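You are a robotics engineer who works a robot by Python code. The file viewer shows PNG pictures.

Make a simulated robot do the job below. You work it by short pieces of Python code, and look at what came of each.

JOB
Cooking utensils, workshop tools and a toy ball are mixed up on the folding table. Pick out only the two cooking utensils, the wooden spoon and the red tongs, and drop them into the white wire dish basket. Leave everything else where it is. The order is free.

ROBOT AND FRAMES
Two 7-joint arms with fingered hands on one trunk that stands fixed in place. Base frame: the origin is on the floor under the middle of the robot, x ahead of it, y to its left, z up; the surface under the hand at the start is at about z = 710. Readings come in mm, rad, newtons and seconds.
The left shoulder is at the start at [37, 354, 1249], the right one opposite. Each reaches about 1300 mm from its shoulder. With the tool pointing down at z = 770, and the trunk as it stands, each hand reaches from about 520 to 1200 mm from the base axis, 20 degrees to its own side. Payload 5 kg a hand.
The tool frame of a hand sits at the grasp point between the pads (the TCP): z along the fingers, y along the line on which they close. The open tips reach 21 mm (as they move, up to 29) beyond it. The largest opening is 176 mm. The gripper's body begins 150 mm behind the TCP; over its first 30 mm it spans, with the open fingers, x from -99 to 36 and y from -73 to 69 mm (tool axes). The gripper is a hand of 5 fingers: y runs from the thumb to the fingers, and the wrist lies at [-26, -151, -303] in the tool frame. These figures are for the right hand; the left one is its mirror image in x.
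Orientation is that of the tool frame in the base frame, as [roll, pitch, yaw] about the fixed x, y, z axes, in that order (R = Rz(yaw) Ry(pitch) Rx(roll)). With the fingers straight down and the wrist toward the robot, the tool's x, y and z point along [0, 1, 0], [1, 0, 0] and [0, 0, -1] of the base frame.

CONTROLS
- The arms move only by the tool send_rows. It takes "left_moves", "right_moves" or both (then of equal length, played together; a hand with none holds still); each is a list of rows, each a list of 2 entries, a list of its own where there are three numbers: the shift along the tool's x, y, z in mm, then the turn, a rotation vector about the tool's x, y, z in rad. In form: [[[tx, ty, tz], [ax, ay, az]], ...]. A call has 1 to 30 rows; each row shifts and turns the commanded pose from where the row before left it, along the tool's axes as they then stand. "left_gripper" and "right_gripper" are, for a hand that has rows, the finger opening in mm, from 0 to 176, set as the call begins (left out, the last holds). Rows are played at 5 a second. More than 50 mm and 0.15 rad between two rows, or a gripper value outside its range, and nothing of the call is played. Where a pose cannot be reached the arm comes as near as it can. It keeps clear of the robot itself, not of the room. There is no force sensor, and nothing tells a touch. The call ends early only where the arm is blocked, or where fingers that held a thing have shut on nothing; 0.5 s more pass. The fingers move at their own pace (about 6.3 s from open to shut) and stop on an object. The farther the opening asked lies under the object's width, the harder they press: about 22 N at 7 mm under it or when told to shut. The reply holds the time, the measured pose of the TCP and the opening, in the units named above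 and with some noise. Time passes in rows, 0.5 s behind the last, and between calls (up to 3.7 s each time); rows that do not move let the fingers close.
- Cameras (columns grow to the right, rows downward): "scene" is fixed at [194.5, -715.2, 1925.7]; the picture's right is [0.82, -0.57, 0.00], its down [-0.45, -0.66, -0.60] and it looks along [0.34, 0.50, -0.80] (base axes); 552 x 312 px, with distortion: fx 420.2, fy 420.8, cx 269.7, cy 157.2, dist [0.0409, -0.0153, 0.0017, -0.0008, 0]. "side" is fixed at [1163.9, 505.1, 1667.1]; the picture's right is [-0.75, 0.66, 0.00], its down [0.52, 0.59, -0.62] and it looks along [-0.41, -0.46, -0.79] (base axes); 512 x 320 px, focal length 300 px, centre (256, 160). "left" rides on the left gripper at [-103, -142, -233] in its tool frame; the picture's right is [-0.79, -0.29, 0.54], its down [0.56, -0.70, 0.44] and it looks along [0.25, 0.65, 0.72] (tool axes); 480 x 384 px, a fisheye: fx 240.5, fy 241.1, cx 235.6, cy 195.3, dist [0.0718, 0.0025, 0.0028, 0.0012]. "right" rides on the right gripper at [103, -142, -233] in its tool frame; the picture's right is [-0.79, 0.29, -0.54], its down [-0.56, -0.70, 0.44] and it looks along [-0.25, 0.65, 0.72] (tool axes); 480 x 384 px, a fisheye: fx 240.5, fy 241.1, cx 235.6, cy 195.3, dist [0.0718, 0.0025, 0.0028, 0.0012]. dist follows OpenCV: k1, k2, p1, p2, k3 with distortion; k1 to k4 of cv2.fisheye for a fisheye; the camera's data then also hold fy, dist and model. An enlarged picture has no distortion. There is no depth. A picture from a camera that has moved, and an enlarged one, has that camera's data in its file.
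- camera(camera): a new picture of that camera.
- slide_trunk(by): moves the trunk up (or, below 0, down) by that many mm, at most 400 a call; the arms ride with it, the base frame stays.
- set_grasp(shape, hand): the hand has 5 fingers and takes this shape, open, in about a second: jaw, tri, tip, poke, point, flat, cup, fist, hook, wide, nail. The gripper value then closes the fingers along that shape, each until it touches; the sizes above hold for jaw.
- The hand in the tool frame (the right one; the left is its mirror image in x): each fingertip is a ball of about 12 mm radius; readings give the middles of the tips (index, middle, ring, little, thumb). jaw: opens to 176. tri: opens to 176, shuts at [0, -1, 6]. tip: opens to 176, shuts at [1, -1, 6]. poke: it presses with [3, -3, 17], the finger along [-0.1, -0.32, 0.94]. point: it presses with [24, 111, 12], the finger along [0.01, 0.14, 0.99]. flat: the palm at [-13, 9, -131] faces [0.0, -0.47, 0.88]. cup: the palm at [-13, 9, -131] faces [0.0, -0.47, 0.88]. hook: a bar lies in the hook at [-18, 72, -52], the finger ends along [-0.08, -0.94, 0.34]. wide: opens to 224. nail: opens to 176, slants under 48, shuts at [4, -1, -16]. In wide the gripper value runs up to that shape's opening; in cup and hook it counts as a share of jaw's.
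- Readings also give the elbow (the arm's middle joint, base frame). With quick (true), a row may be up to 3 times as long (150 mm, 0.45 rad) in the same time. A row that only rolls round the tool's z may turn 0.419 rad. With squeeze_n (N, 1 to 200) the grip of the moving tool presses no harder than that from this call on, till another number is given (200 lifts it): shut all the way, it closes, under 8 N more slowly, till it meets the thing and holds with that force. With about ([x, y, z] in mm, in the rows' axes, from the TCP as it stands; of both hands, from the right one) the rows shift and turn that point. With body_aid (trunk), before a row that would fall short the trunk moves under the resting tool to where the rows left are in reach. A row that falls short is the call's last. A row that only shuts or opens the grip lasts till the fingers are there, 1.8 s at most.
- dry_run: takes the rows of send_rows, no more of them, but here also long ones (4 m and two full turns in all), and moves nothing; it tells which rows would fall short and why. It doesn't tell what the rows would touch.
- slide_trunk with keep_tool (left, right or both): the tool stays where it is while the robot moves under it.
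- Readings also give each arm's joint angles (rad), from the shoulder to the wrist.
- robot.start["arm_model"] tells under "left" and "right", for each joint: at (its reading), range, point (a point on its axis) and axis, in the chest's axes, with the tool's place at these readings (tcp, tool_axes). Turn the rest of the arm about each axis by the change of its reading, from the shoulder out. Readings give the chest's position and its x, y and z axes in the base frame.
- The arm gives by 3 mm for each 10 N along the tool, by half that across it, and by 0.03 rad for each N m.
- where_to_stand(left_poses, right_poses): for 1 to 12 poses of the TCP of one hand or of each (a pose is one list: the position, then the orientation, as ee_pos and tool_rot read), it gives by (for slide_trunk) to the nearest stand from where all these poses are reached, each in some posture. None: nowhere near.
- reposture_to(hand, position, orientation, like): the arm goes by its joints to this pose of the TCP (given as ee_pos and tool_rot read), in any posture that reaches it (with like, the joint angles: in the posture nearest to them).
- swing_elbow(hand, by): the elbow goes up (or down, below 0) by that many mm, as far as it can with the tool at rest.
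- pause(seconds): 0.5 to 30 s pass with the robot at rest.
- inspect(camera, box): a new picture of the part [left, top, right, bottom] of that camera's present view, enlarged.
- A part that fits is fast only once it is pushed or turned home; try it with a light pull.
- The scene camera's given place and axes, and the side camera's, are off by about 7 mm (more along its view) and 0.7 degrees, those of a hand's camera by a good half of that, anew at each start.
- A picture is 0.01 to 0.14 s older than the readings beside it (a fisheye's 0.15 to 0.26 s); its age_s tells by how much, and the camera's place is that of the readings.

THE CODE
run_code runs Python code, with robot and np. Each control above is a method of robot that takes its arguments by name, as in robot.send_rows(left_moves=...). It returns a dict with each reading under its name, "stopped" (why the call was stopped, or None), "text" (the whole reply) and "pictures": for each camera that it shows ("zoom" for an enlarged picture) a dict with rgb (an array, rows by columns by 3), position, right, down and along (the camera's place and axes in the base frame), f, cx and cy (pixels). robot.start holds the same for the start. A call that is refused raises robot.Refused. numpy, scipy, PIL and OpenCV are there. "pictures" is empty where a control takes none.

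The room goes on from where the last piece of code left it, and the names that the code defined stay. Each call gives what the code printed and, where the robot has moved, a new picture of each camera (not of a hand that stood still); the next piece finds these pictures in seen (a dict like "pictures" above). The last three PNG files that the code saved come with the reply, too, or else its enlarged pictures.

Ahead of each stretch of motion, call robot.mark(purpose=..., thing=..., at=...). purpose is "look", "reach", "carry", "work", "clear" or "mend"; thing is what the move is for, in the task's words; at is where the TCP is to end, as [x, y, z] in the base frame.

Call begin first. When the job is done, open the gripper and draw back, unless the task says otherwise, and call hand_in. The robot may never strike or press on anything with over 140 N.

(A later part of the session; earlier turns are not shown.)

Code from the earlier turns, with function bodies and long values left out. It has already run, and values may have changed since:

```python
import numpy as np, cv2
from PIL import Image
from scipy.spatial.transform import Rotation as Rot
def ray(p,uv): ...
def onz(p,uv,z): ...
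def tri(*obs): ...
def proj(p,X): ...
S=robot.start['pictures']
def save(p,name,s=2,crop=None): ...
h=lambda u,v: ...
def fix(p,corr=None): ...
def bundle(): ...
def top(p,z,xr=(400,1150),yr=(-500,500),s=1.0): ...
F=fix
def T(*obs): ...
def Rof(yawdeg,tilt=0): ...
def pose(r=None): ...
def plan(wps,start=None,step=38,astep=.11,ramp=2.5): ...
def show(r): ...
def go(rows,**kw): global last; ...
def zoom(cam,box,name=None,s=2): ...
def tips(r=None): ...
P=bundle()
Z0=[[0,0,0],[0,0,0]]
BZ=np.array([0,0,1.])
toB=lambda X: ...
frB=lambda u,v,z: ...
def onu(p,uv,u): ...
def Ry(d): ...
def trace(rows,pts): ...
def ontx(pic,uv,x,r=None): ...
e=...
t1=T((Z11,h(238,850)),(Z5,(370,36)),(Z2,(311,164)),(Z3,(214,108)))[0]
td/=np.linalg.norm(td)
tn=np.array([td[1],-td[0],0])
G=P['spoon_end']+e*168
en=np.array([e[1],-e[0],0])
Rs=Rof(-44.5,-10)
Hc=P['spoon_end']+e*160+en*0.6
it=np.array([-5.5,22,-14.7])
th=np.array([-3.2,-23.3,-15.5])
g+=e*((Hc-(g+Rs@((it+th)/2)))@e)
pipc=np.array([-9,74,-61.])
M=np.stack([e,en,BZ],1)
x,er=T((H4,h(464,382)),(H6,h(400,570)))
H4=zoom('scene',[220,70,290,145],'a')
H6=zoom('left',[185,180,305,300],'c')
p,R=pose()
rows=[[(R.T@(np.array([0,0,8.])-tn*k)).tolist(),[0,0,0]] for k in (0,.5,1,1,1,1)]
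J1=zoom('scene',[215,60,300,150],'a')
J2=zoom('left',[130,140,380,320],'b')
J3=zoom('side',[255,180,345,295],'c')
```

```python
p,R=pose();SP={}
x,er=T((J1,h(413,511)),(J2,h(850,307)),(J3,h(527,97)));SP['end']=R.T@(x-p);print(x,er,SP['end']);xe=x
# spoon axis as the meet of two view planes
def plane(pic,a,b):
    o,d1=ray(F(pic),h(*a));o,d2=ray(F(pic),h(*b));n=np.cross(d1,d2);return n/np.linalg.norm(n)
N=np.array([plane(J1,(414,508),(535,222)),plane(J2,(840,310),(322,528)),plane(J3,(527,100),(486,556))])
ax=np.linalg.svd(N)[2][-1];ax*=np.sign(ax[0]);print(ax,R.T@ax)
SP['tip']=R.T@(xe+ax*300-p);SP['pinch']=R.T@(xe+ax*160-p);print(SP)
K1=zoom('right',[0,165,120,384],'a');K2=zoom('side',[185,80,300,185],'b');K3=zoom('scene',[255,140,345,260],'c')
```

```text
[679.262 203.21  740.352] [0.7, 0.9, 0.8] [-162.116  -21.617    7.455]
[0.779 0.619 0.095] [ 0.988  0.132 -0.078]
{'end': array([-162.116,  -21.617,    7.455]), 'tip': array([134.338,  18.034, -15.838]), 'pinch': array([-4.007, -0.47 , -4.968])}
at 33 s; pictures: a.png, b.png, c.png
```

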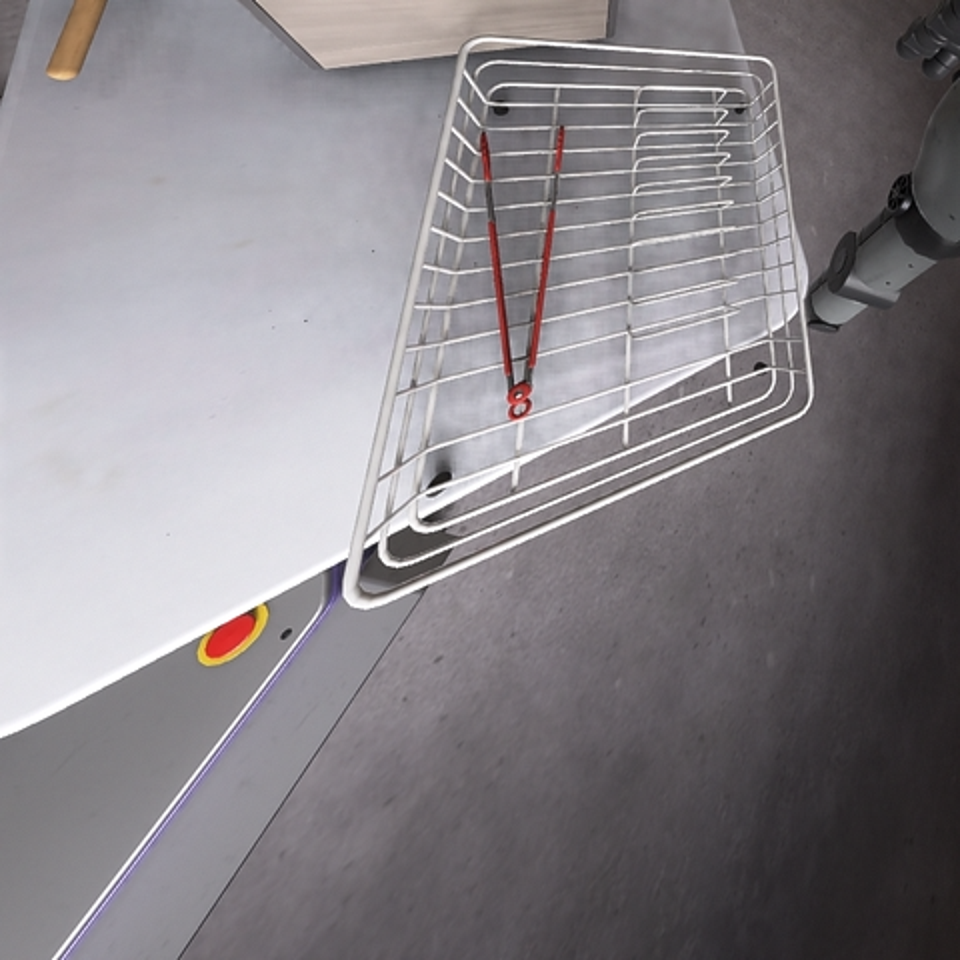

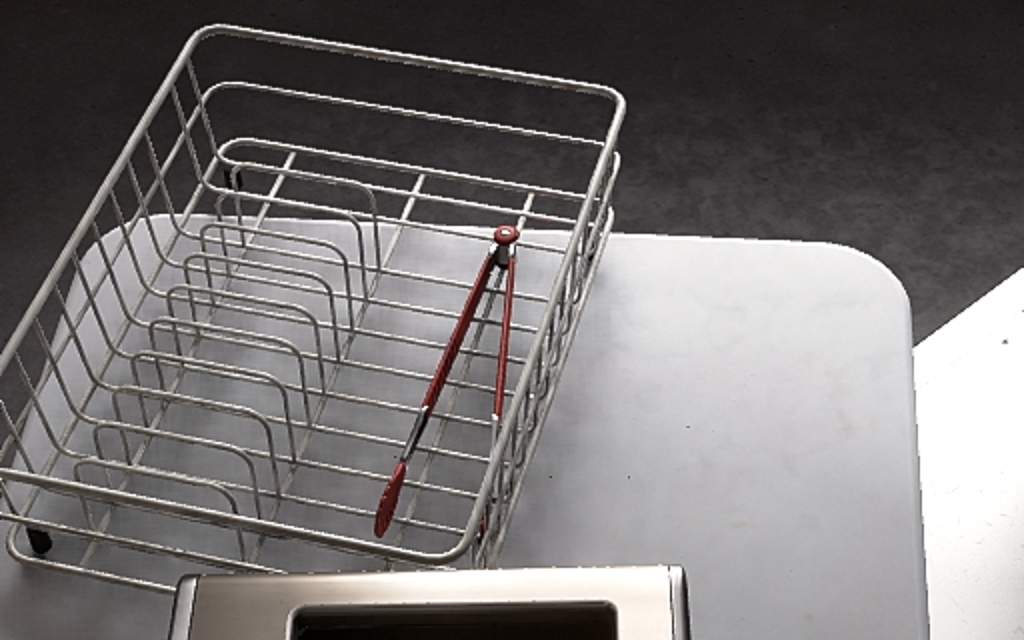

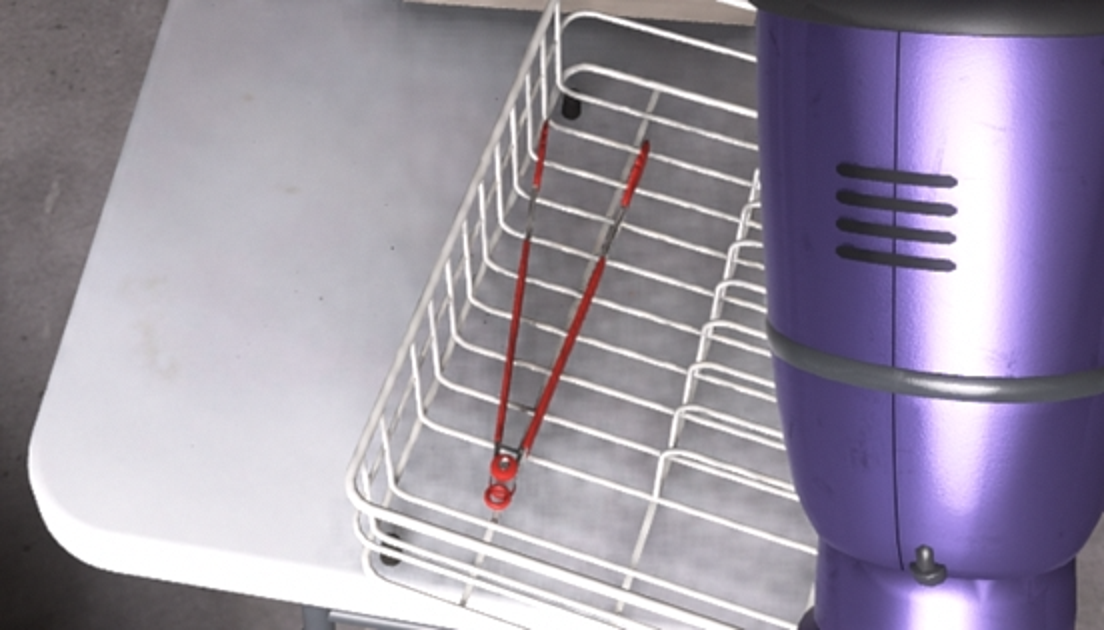

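```python
print('tongs',[toB(T(*o)[0]).round() for o in (((K1,h(562,126)),(K2,h(379,537)),(K3,h(646,141))),((K1,h(483,131)),(K3,h(546,121))),((K1,h(519,395)),(K2,h(505,234)),(K3,h(505,463))))])
Rp=Rof(-55.5)@Ry(-6)@Rot.from_rotvec([0,0,np.radians(-6.5)]).as_matrix()@Rot.from_rotvec([np.radians(-12),0,0]).as_matrix()
pp=frB(0,-43,797);print(pp)
for n in SP: print(n,toB(pp+Rp@SP[n]))
p,R=pose()
wps=[(p-td*25+[0,0,85],R),(p-td*110+tn*5+[0,0,175],R),([722,20,940],Rp),(frB(5,-65,895),Rp),(frB(0,-43,850),Rp),(frB(0,-43,830),Rp)]
rows=plan(wps,step=30,astep=.05);print(len(rows))
for t,w in rows:
    p=p+R@t;R=R@Rot.from_rotvec(w).as_matrix()
    f=lambda q:((p+R@np.array(q)-[t1[0],t1[1],0])@np.stack([td,tn,BZ],1)).round()
    print(p.round(),'pip',f([-9,82,-58]),'dip',f([-7,52,-15]),'bowl',f([95,42,-8]),'basket',toB(p+R@SP['end']).round())
print(robot.dry_run(left_moves=rows)['text'])
```

```text
tongs [array([138., -82., 746.]), array([ 135., -150.,  740.]), array([-126.,  -89.,  761.])]
[ 731.645 -200.563  797.   ]
end [-163.63   -44.116  802.347]
tip [136.37  -43.953 802.014]
pinch [ -3.63  -44.029 802.17 ]
26
[807. 303. 760.] pip [152. -18. 831.] dip [156. -40. 784.] bowl [258. -39. 775.] basket [ 184. -405.  749.]
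[804. 300. 780.] pip [148. -19. 852.] dip [152. -40. 804.] bowl [254. -39. 795.] basket [ 180. -404.  770.]
[799. 294. 808.] pip [140. -19. 879.] dip [144. -40. 832.] bowl [246. -39. 823.] basket [ 173. -402.  797.]
[792. 285. 834.] pip [129. -18. 906.] dip [133. -40. 858.] bowl [235. -39. 849.] basket [ 162. -399.  824.]
[783. 275. 859.] pip [115. -19. 931.] dip [119. -41. 883.] bowl [221. -40. 874.] basket [ 148. -395.  849.]
[771. 262. 882.] pip [ 98. -20. 954.] dip [101. -42. 906.] bowl [204. -41. 897.] basket [ 131. -392.  872.]
[758. 247. 904.] pip [ 78. -21. 975.] dip [ 82. -42. 927.] bowl [184. -41. 918.] basket [ 113. -387.  893.]
[746. 228. 921.] pip [ 55. -18. 992.] dip [ 59. -39. 945.] bowl [162. -38. 936.] basket [  92. -378.  910.]
[739. 202. 928.] pip [  30.   -7. 1000.] dip [ 34. -28. 952.] bowl [136. -27. 943.] basket [  70. -360.  918.]
[734. 173. 932.] pip [   6.    7. 1004.] dip [  9. -15. 956.] bowl [111. -12. 945.] basket [  50. -341.  924.]
[730. 145. 935.] pip [ -18.   22. 1007.] dip [-16.   0. 959.] bowl [ 86.   4. 946.] basket [  31. -322.  930.]
[727. 117. 937.] pip [ -42.   37. 1010.] dip [-40.  16. 962.] bowl [ 62.  21. 947.] basket [  12. -303.  935.]
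[725.  88. 938.] pip [ -65.   53. 1011.] dip [-63.  32. 964.] bowl [ 38.  39. 947.] basket [  -6. -283.  940.]
[723.  59. 939.] pip [ -88.   70. 1013.] dip [-87.  49. 965.] bowl [ 14.  56. 946.] basket [ -24. -262.  943.]
[722.  30. 940.] pip [-110.   87. 1013.] dip [-110.   66.  965.] bowl [ -9.  75. 946.] basket [ -41. -240.  945.]
[722.   2. 940.] pip [-132.  106. 1013.] dip [-132.   84.  965.] bowl [-31.  93. 946.] basket [ -57. -216.  945.]
[722. -27. 938.] pip [-155.  124. 1011.] dip [-154.  103.  963.] bowl [-54. 111. 944.] basket [ -73. -193.  943.]
[722. -56. 934.] pip [-177.  142. 1008.] dip [-176.  121.  960.] bowl [-76. 129. 940.] basket [ -89. -169.  939.]
[722. -84. 929.] pip [-199.  160. 1003.] dip [-198.  139.  955.] bowl [-97. 147. 935.] basket [-105. -145.  935.]
[ 722. -112.  923.] pip [-220.  178.  996.] dip [-220.  157.  948.] bowl [-119.  165.  929.] basket [-121. -122.  928.]
[ 723. -140.  915.] pip [-241.  196.  988.] dip [-241.  174.  940.] bowl [-140.  183.  921.] basket [-137.  -99.  920.]
[ 723. -166.  903.] pip [-262.  213.  977.] dip [-261.  192.  929.] bowl [-160.  200.  909.] basket [-151.  -77.  909.]
[ 725. -188.  885.] pip [-277.  228.  959.] dip [-277.  207.  911.] bowl [-176.  216.  892.] basket [-162.  -58.  891.]
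[ 731. -199.  860.] pip [-282.  240.  933.] dip [-282.  219.  885.] bowl [-181.  227.  866.] basket [-164.  -46.  865.]
[ 732. -201.  839.] pip [-283.  241.  913.] dip [-282.  220.  865.] bowl [-182.  229.  845.] basket [-164.  -44.  845.]
[ 732. -201.  830.] pip [-283.  241.  904.] dip [-282.  220.  856.] bowl [-182.  229.  836.] basket [-164.  -44.  835.]
every row is in reach
left fingertips at the last pose, as now bent (base frame): [[739.0, -210.0, 848.0], [738.0, -167.0, 925.0], [756.0, -142.0, 934.0], [770.0, -125.0, 942.0], [721.0, -187.0, 845.0]]
at 33 s; pictures: scene, side
```

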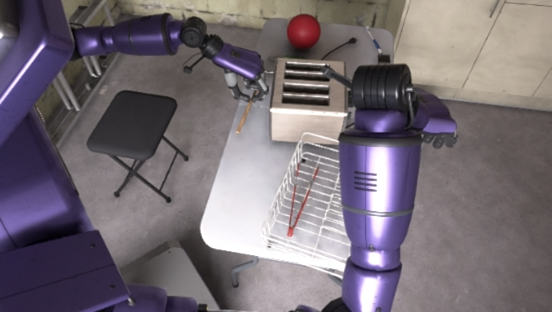

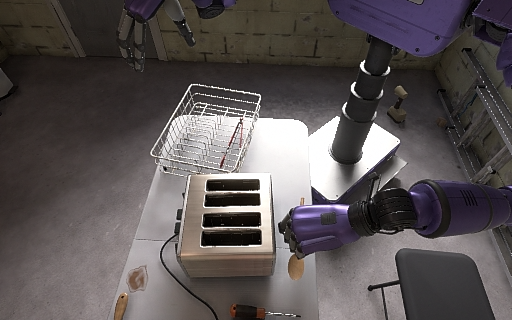

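```python
robot.mark(purpose='carry',thing='wooden spoon',at=pp.round().tolist())
r=go(rows)
J1=zoom('scene',[255,140,345,260],'a')
J2=zoom('left',[130,140,380,340],'b')
J3=zoom('side',[175,85,280,185],'c')
```

```text
stopped None
time_s 38.8
left_ee_pos [736.9, -200.0, 832.1]
left_tool_rot [2.942, 0.106, 0.715]
left_grip_width 1.5
left_fingertips [[-4.8, 11.7, -14.3], [14.4, -2.8, -99.5], [44.3, -8.8, -112.1], [64.5, -9.7, -121.9], [-2.9, -16.6, -16.7]]
left_joint angles [0.991, 0.145, -1.075, 1.649, 0.681, -1.101, 0.419]
left_elbow [446.1, 393.9, 961.9]
chest position [34.6, 0.3, 1249.0]
at 39 s; pictures: scene, left, side, a.png, b.png, c.png
```

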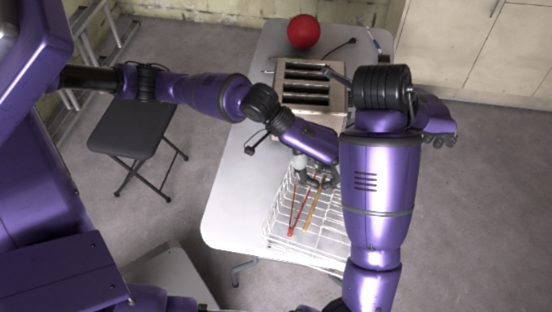

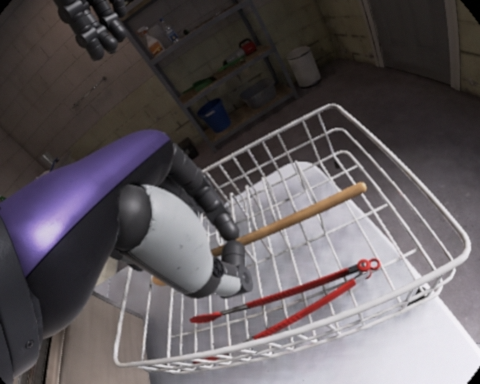

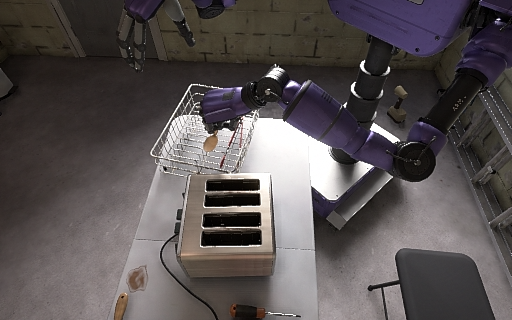

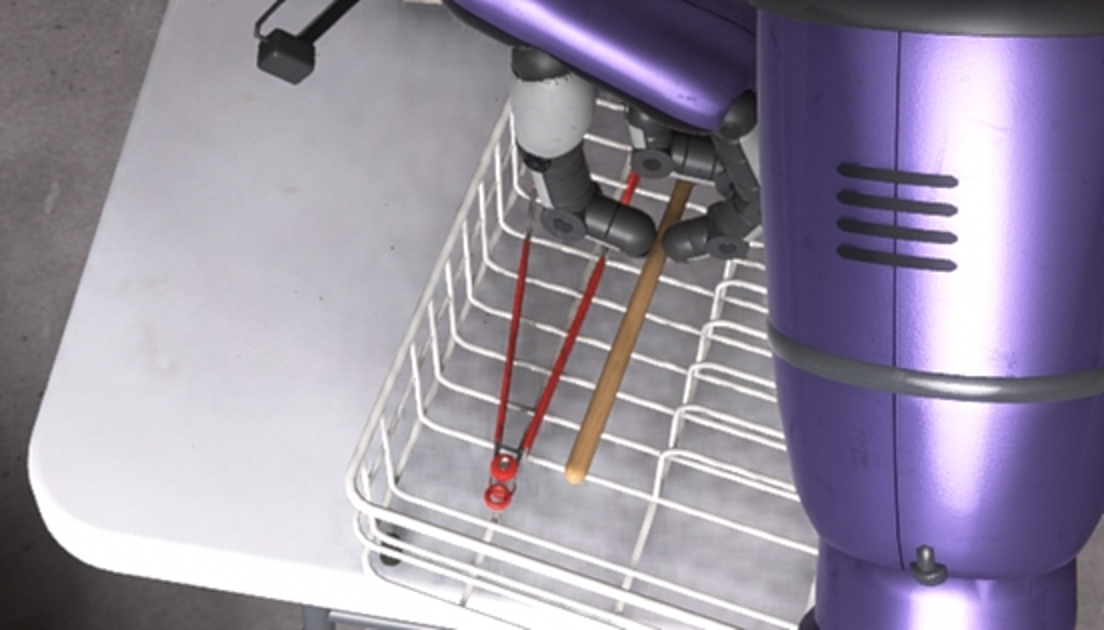

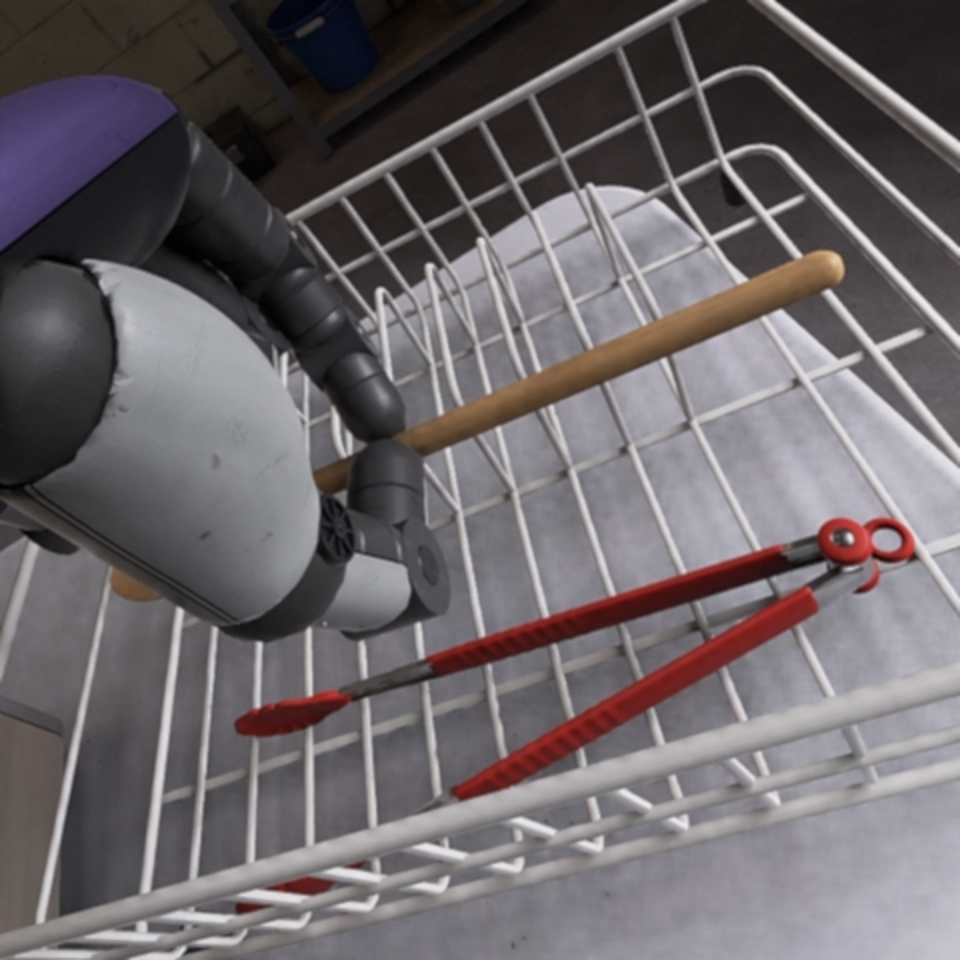

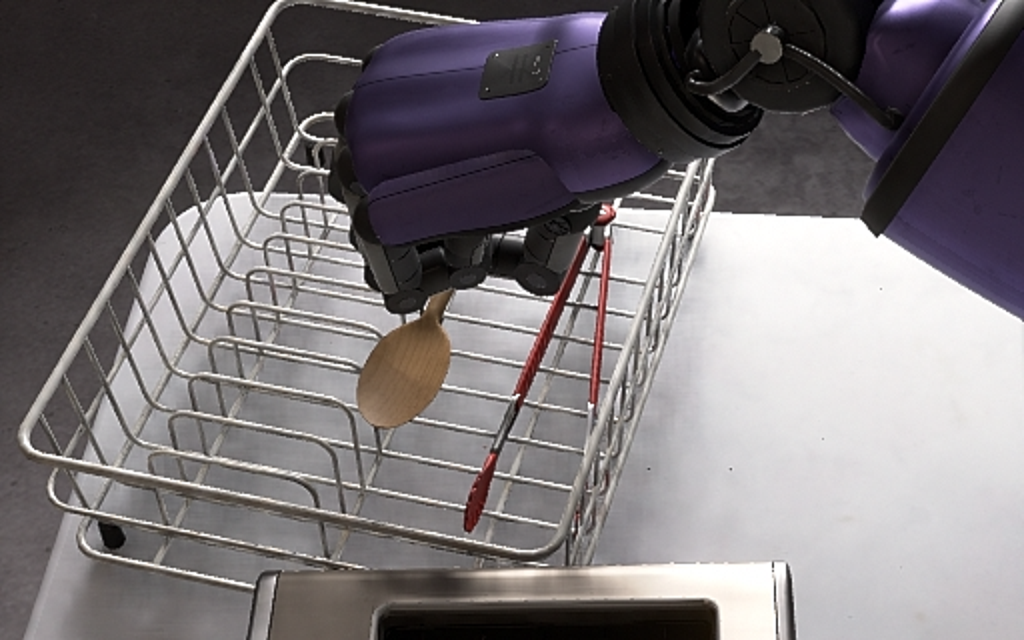

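```python
p,R=pose();print(toB(p),toB(T((J1,h(575,477)),(J2,h(836,266)))[0]),toB(onz(F(J3),h(381,427),838)))
pp=frB(1,-46,791)
for q,rad in (([-7,52,-23.5],12),([-5,25,-14.7],13),([-6,38,-19],12),([-9,75,-61],13)):
    b=toB(pp+R@q);print(b,np.hypot(b[1]-11,b[2]-793)-17-rad)
r=go(plan([(pp,R)],step=16,ramp=2));print(toB(pose()[0]))
robot.mark(purpose='clear',thing='wooden spoon',at=[670,-60,1000])
r=go([Z0],left_gripper=26)
J1=zoom('scene',[255,140,345,260],'a')
J2=zoom('left',[130,140,380,340],'b')
J3=zoom('side',[175,85,280,185],'c')
```

```text
[  4.65  -40.487 832.1  ] [-159.839  -40.123  835.446] [142.571 -41.806 838.   ]
[  2.804   0.4   824.897] 4.612050920704348
[  0.527 -24.219 810.785] 9.454972490820694
[  1.592 -12.374 817.645] 4.966676108470033
[  6.873  15.144 866.192] 43.30964733498743
stopped None
time_s 40.2
left_ee_pos [728.0, -198.3, 790.5]
left_tool_rot [2.942, 0.106, 0.715]
left_grip_width 1.5
left_fingertips [[-4.8, 11.7, -14.3], [14.4, -2.8, -99.5], [44.3, -8.8, -112.1], [64.5, -9.7, -121.9], [-2.9, -16.6, -16.7]]
left_joint angles [0.941, 0.155, -1.093, 1.644, 0.642, -1.056, 0.412]
left_elbow [431.0, 399.2, 944.3]
chest position [34.6, 0.2, 1249.0]
[ -1.722 -46.929 790.5  ]
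stopped None
time_s 41.7
left_ee_pos [727.9, -198.4, 790.5]
left_tool_rot [2.943, 0.106, 0.715]
left_grip_width 26.7
left_fingertips [[-4.0, 26.9, -14.2], [15.0, -6.0, -85.3], [43.0, -12.4, -96.7], [64.2, -14.7, -110.4], [-2.3, -27.5, -17.4]]
left_joint angles [0.941, 0.155, -1.093, 1.644, 0.642, -1.058, 0.412]
left_elbow [431.0, 399.2, 944.3]
chest position [34.5, 0.3, 1249.0]
at 42 s; pictures: scene, left, side, a.png, b.png, c.png
```

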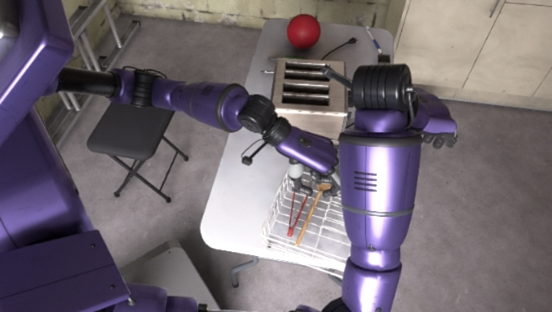

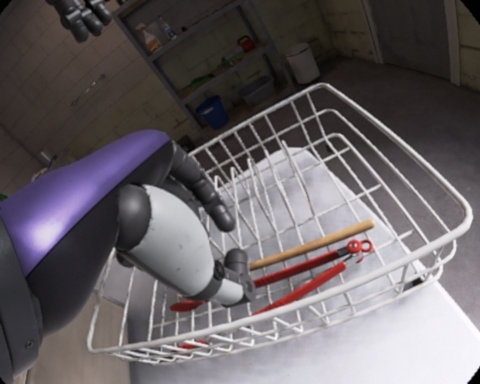

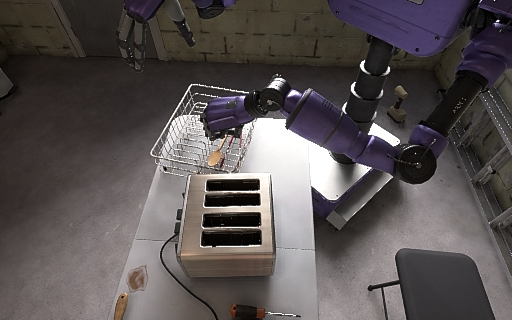

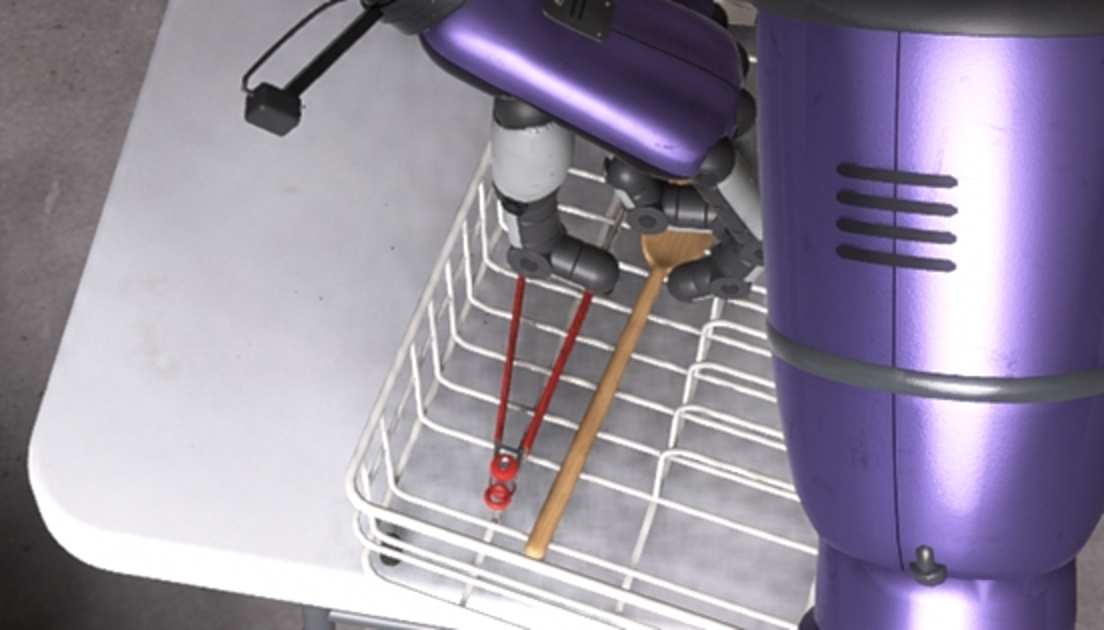

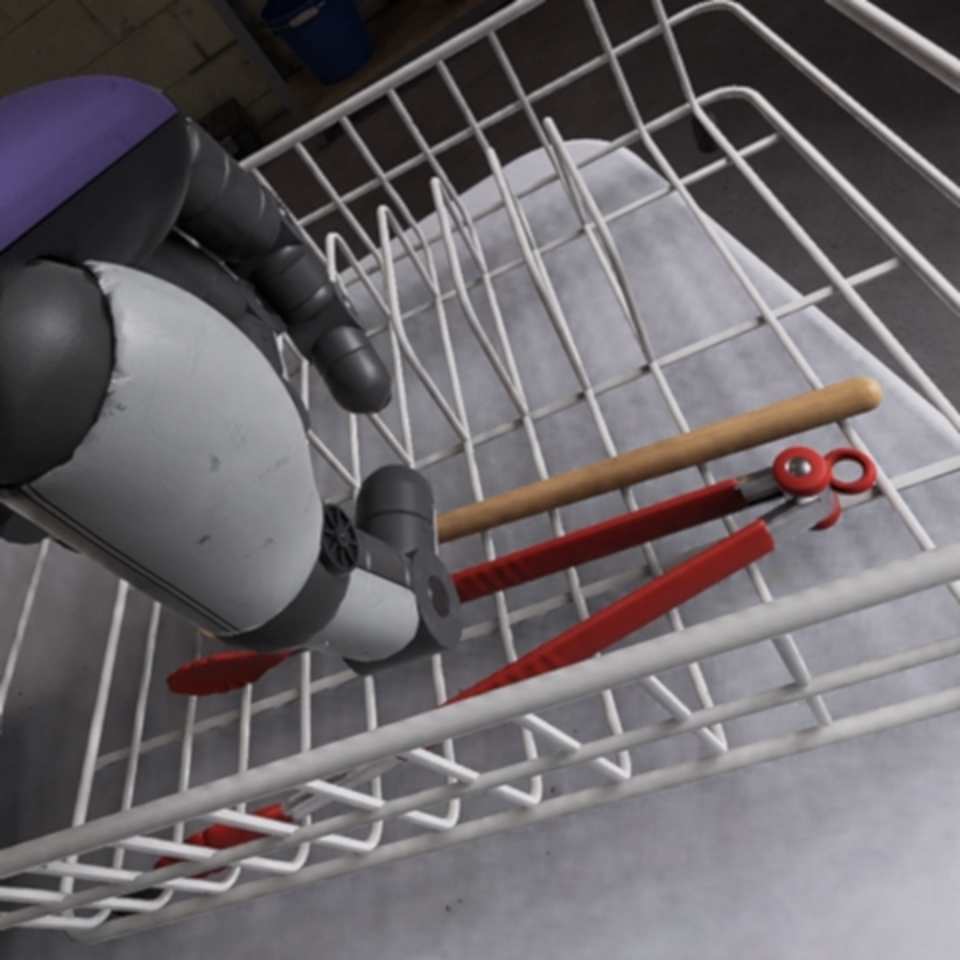

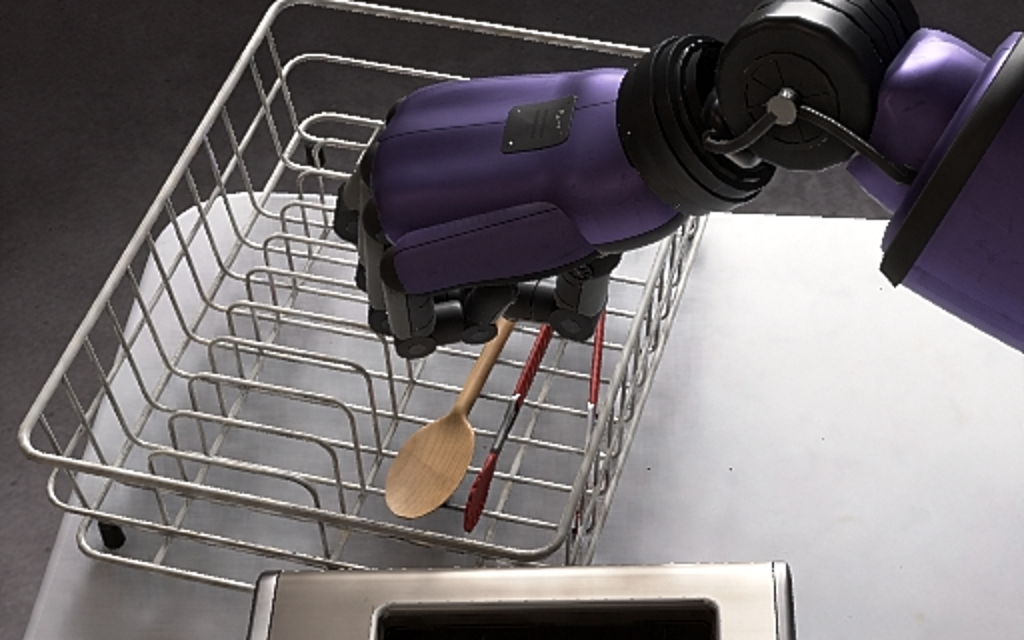

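```python
p,R=pose()
robot.mark(purpose='clear',thing='wooden spoon',at=[650,-10,1020])
r=go(plan([(p+[-5,8,90],R)],step=36,ramp=2))
r=go(plan([([650,-10,1020],Rof(-45,-4))],step=32),left_gripper=110)
L1=zoom('side',[140,70,280,190],'a')
L2=zoom('right',[0,165,120,384],'b')
sc=robot.camera(camera='scene')['pictures']['scene']['rgb'];sd=robot.camera(camera='side')['pictures']['side']['rgb']
Image.fromarray(np.vstack([np.hstack([S['scene']['rgb'],S['side']['rgb'][8:]]),np.hstack([sc,sd[8:]])])).save('c.png')
```

```text
stopped None
time_s 42.9
left_ee_pos [723.8, -191.1, 882.6]
left_tool_rot [2.941, 0.101, 0.721]
left_grip_width 26.7
left_fingertips [[-4.0, 26.9, -14.2], [14.8, -7.3, -82.8], [43.0, -12.4, -96.7], [63.6, -14.6, -108.1], [-2.3, -27.5, -17.4]]
left_joint angles [1.031, 0.159, -1.047, 1.73, 0.703, -1.187, 0.461]
left_elbow [457.3, 401.2, 980.9]
chest position [34.4, 0.2, 1249.0]
stopped None
time_s 45.4
left_ee_pos [651.0, -10.3, 1017.3]
left_tool_rot [3.071, 0.0, 0.786]
left_grip_width 107.7
left_fingertips [[0.0, 66.6, 7.5], [14.8, -7.3, -82.8], [43.0, -12.4, -96.7], [63.6, -14.6, -108.1], [-0.6, -69.3, 4.8]]
left_joint angles [1.182, 0.377, -0.913, 2.093, 0.927, -1.593, 0.576]
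left_elbow [472.4, 510.9, 1061.4]
chest position [34.5, 0.2, 1248.9]
at 45 s; pictures: scene, left, side, a.png, b.png, c.png
```

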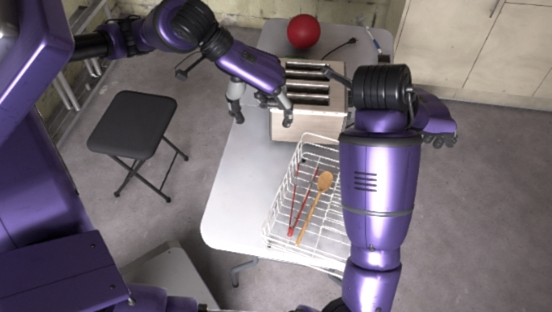

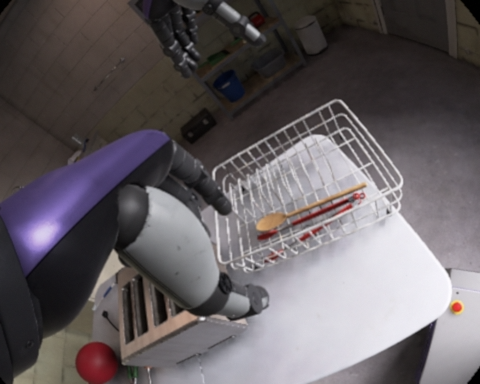

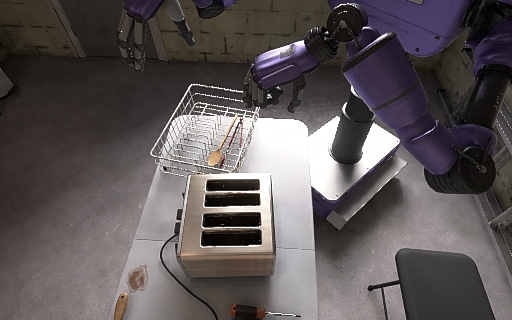

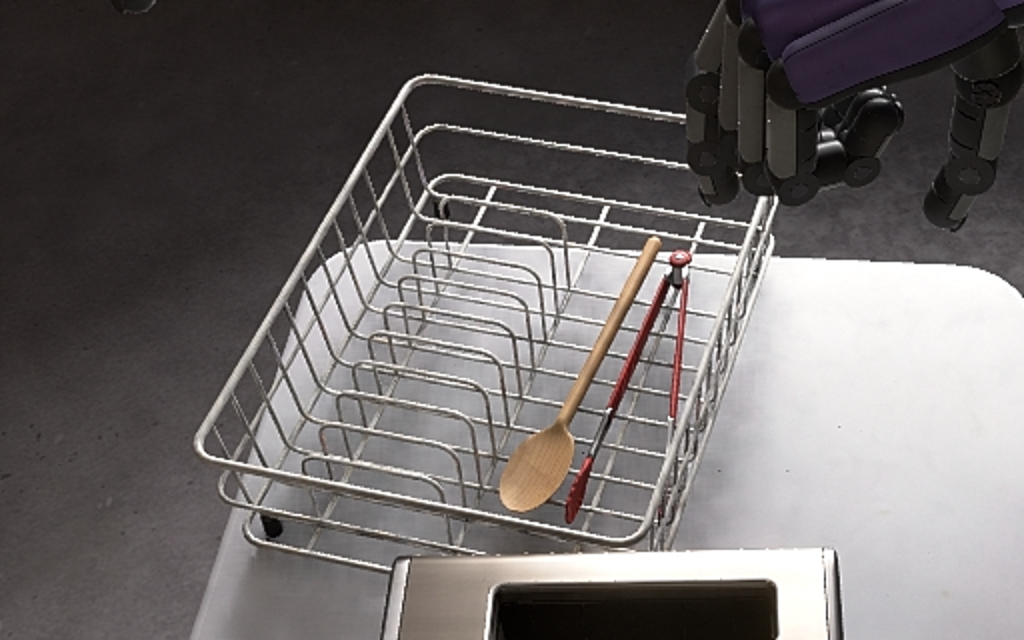

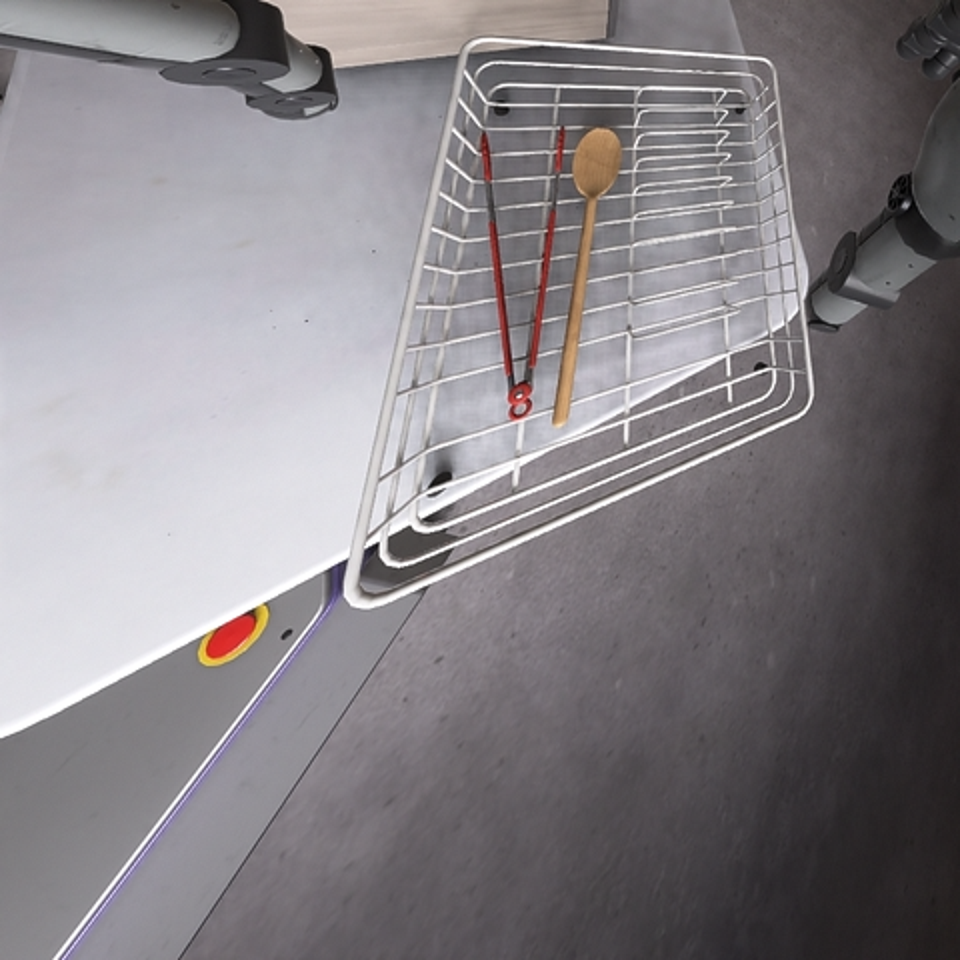

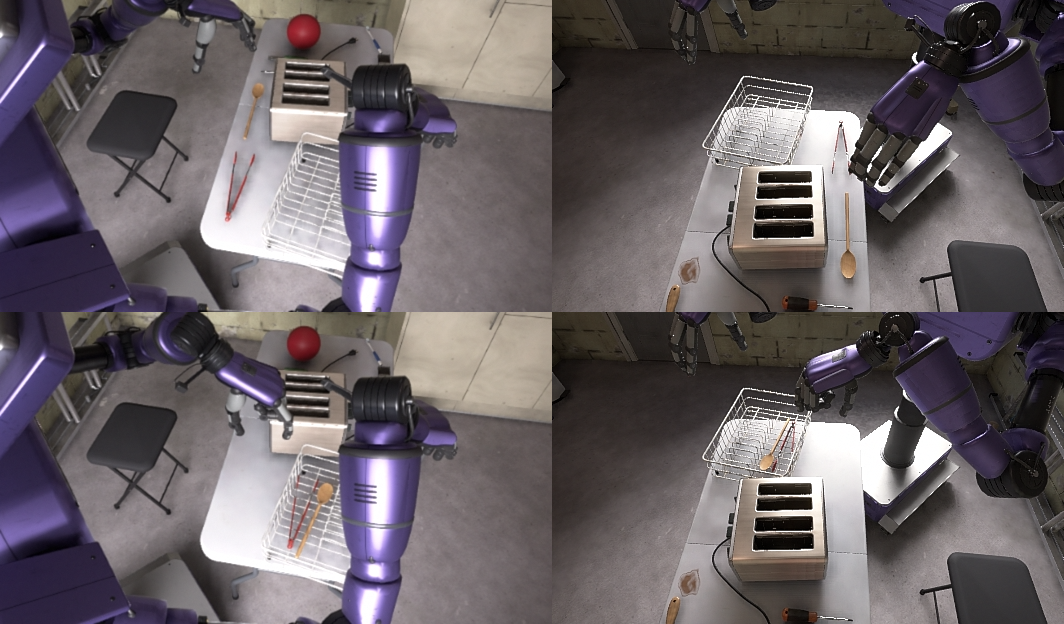

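Request:
hand_in()

```text
Handed in.
```

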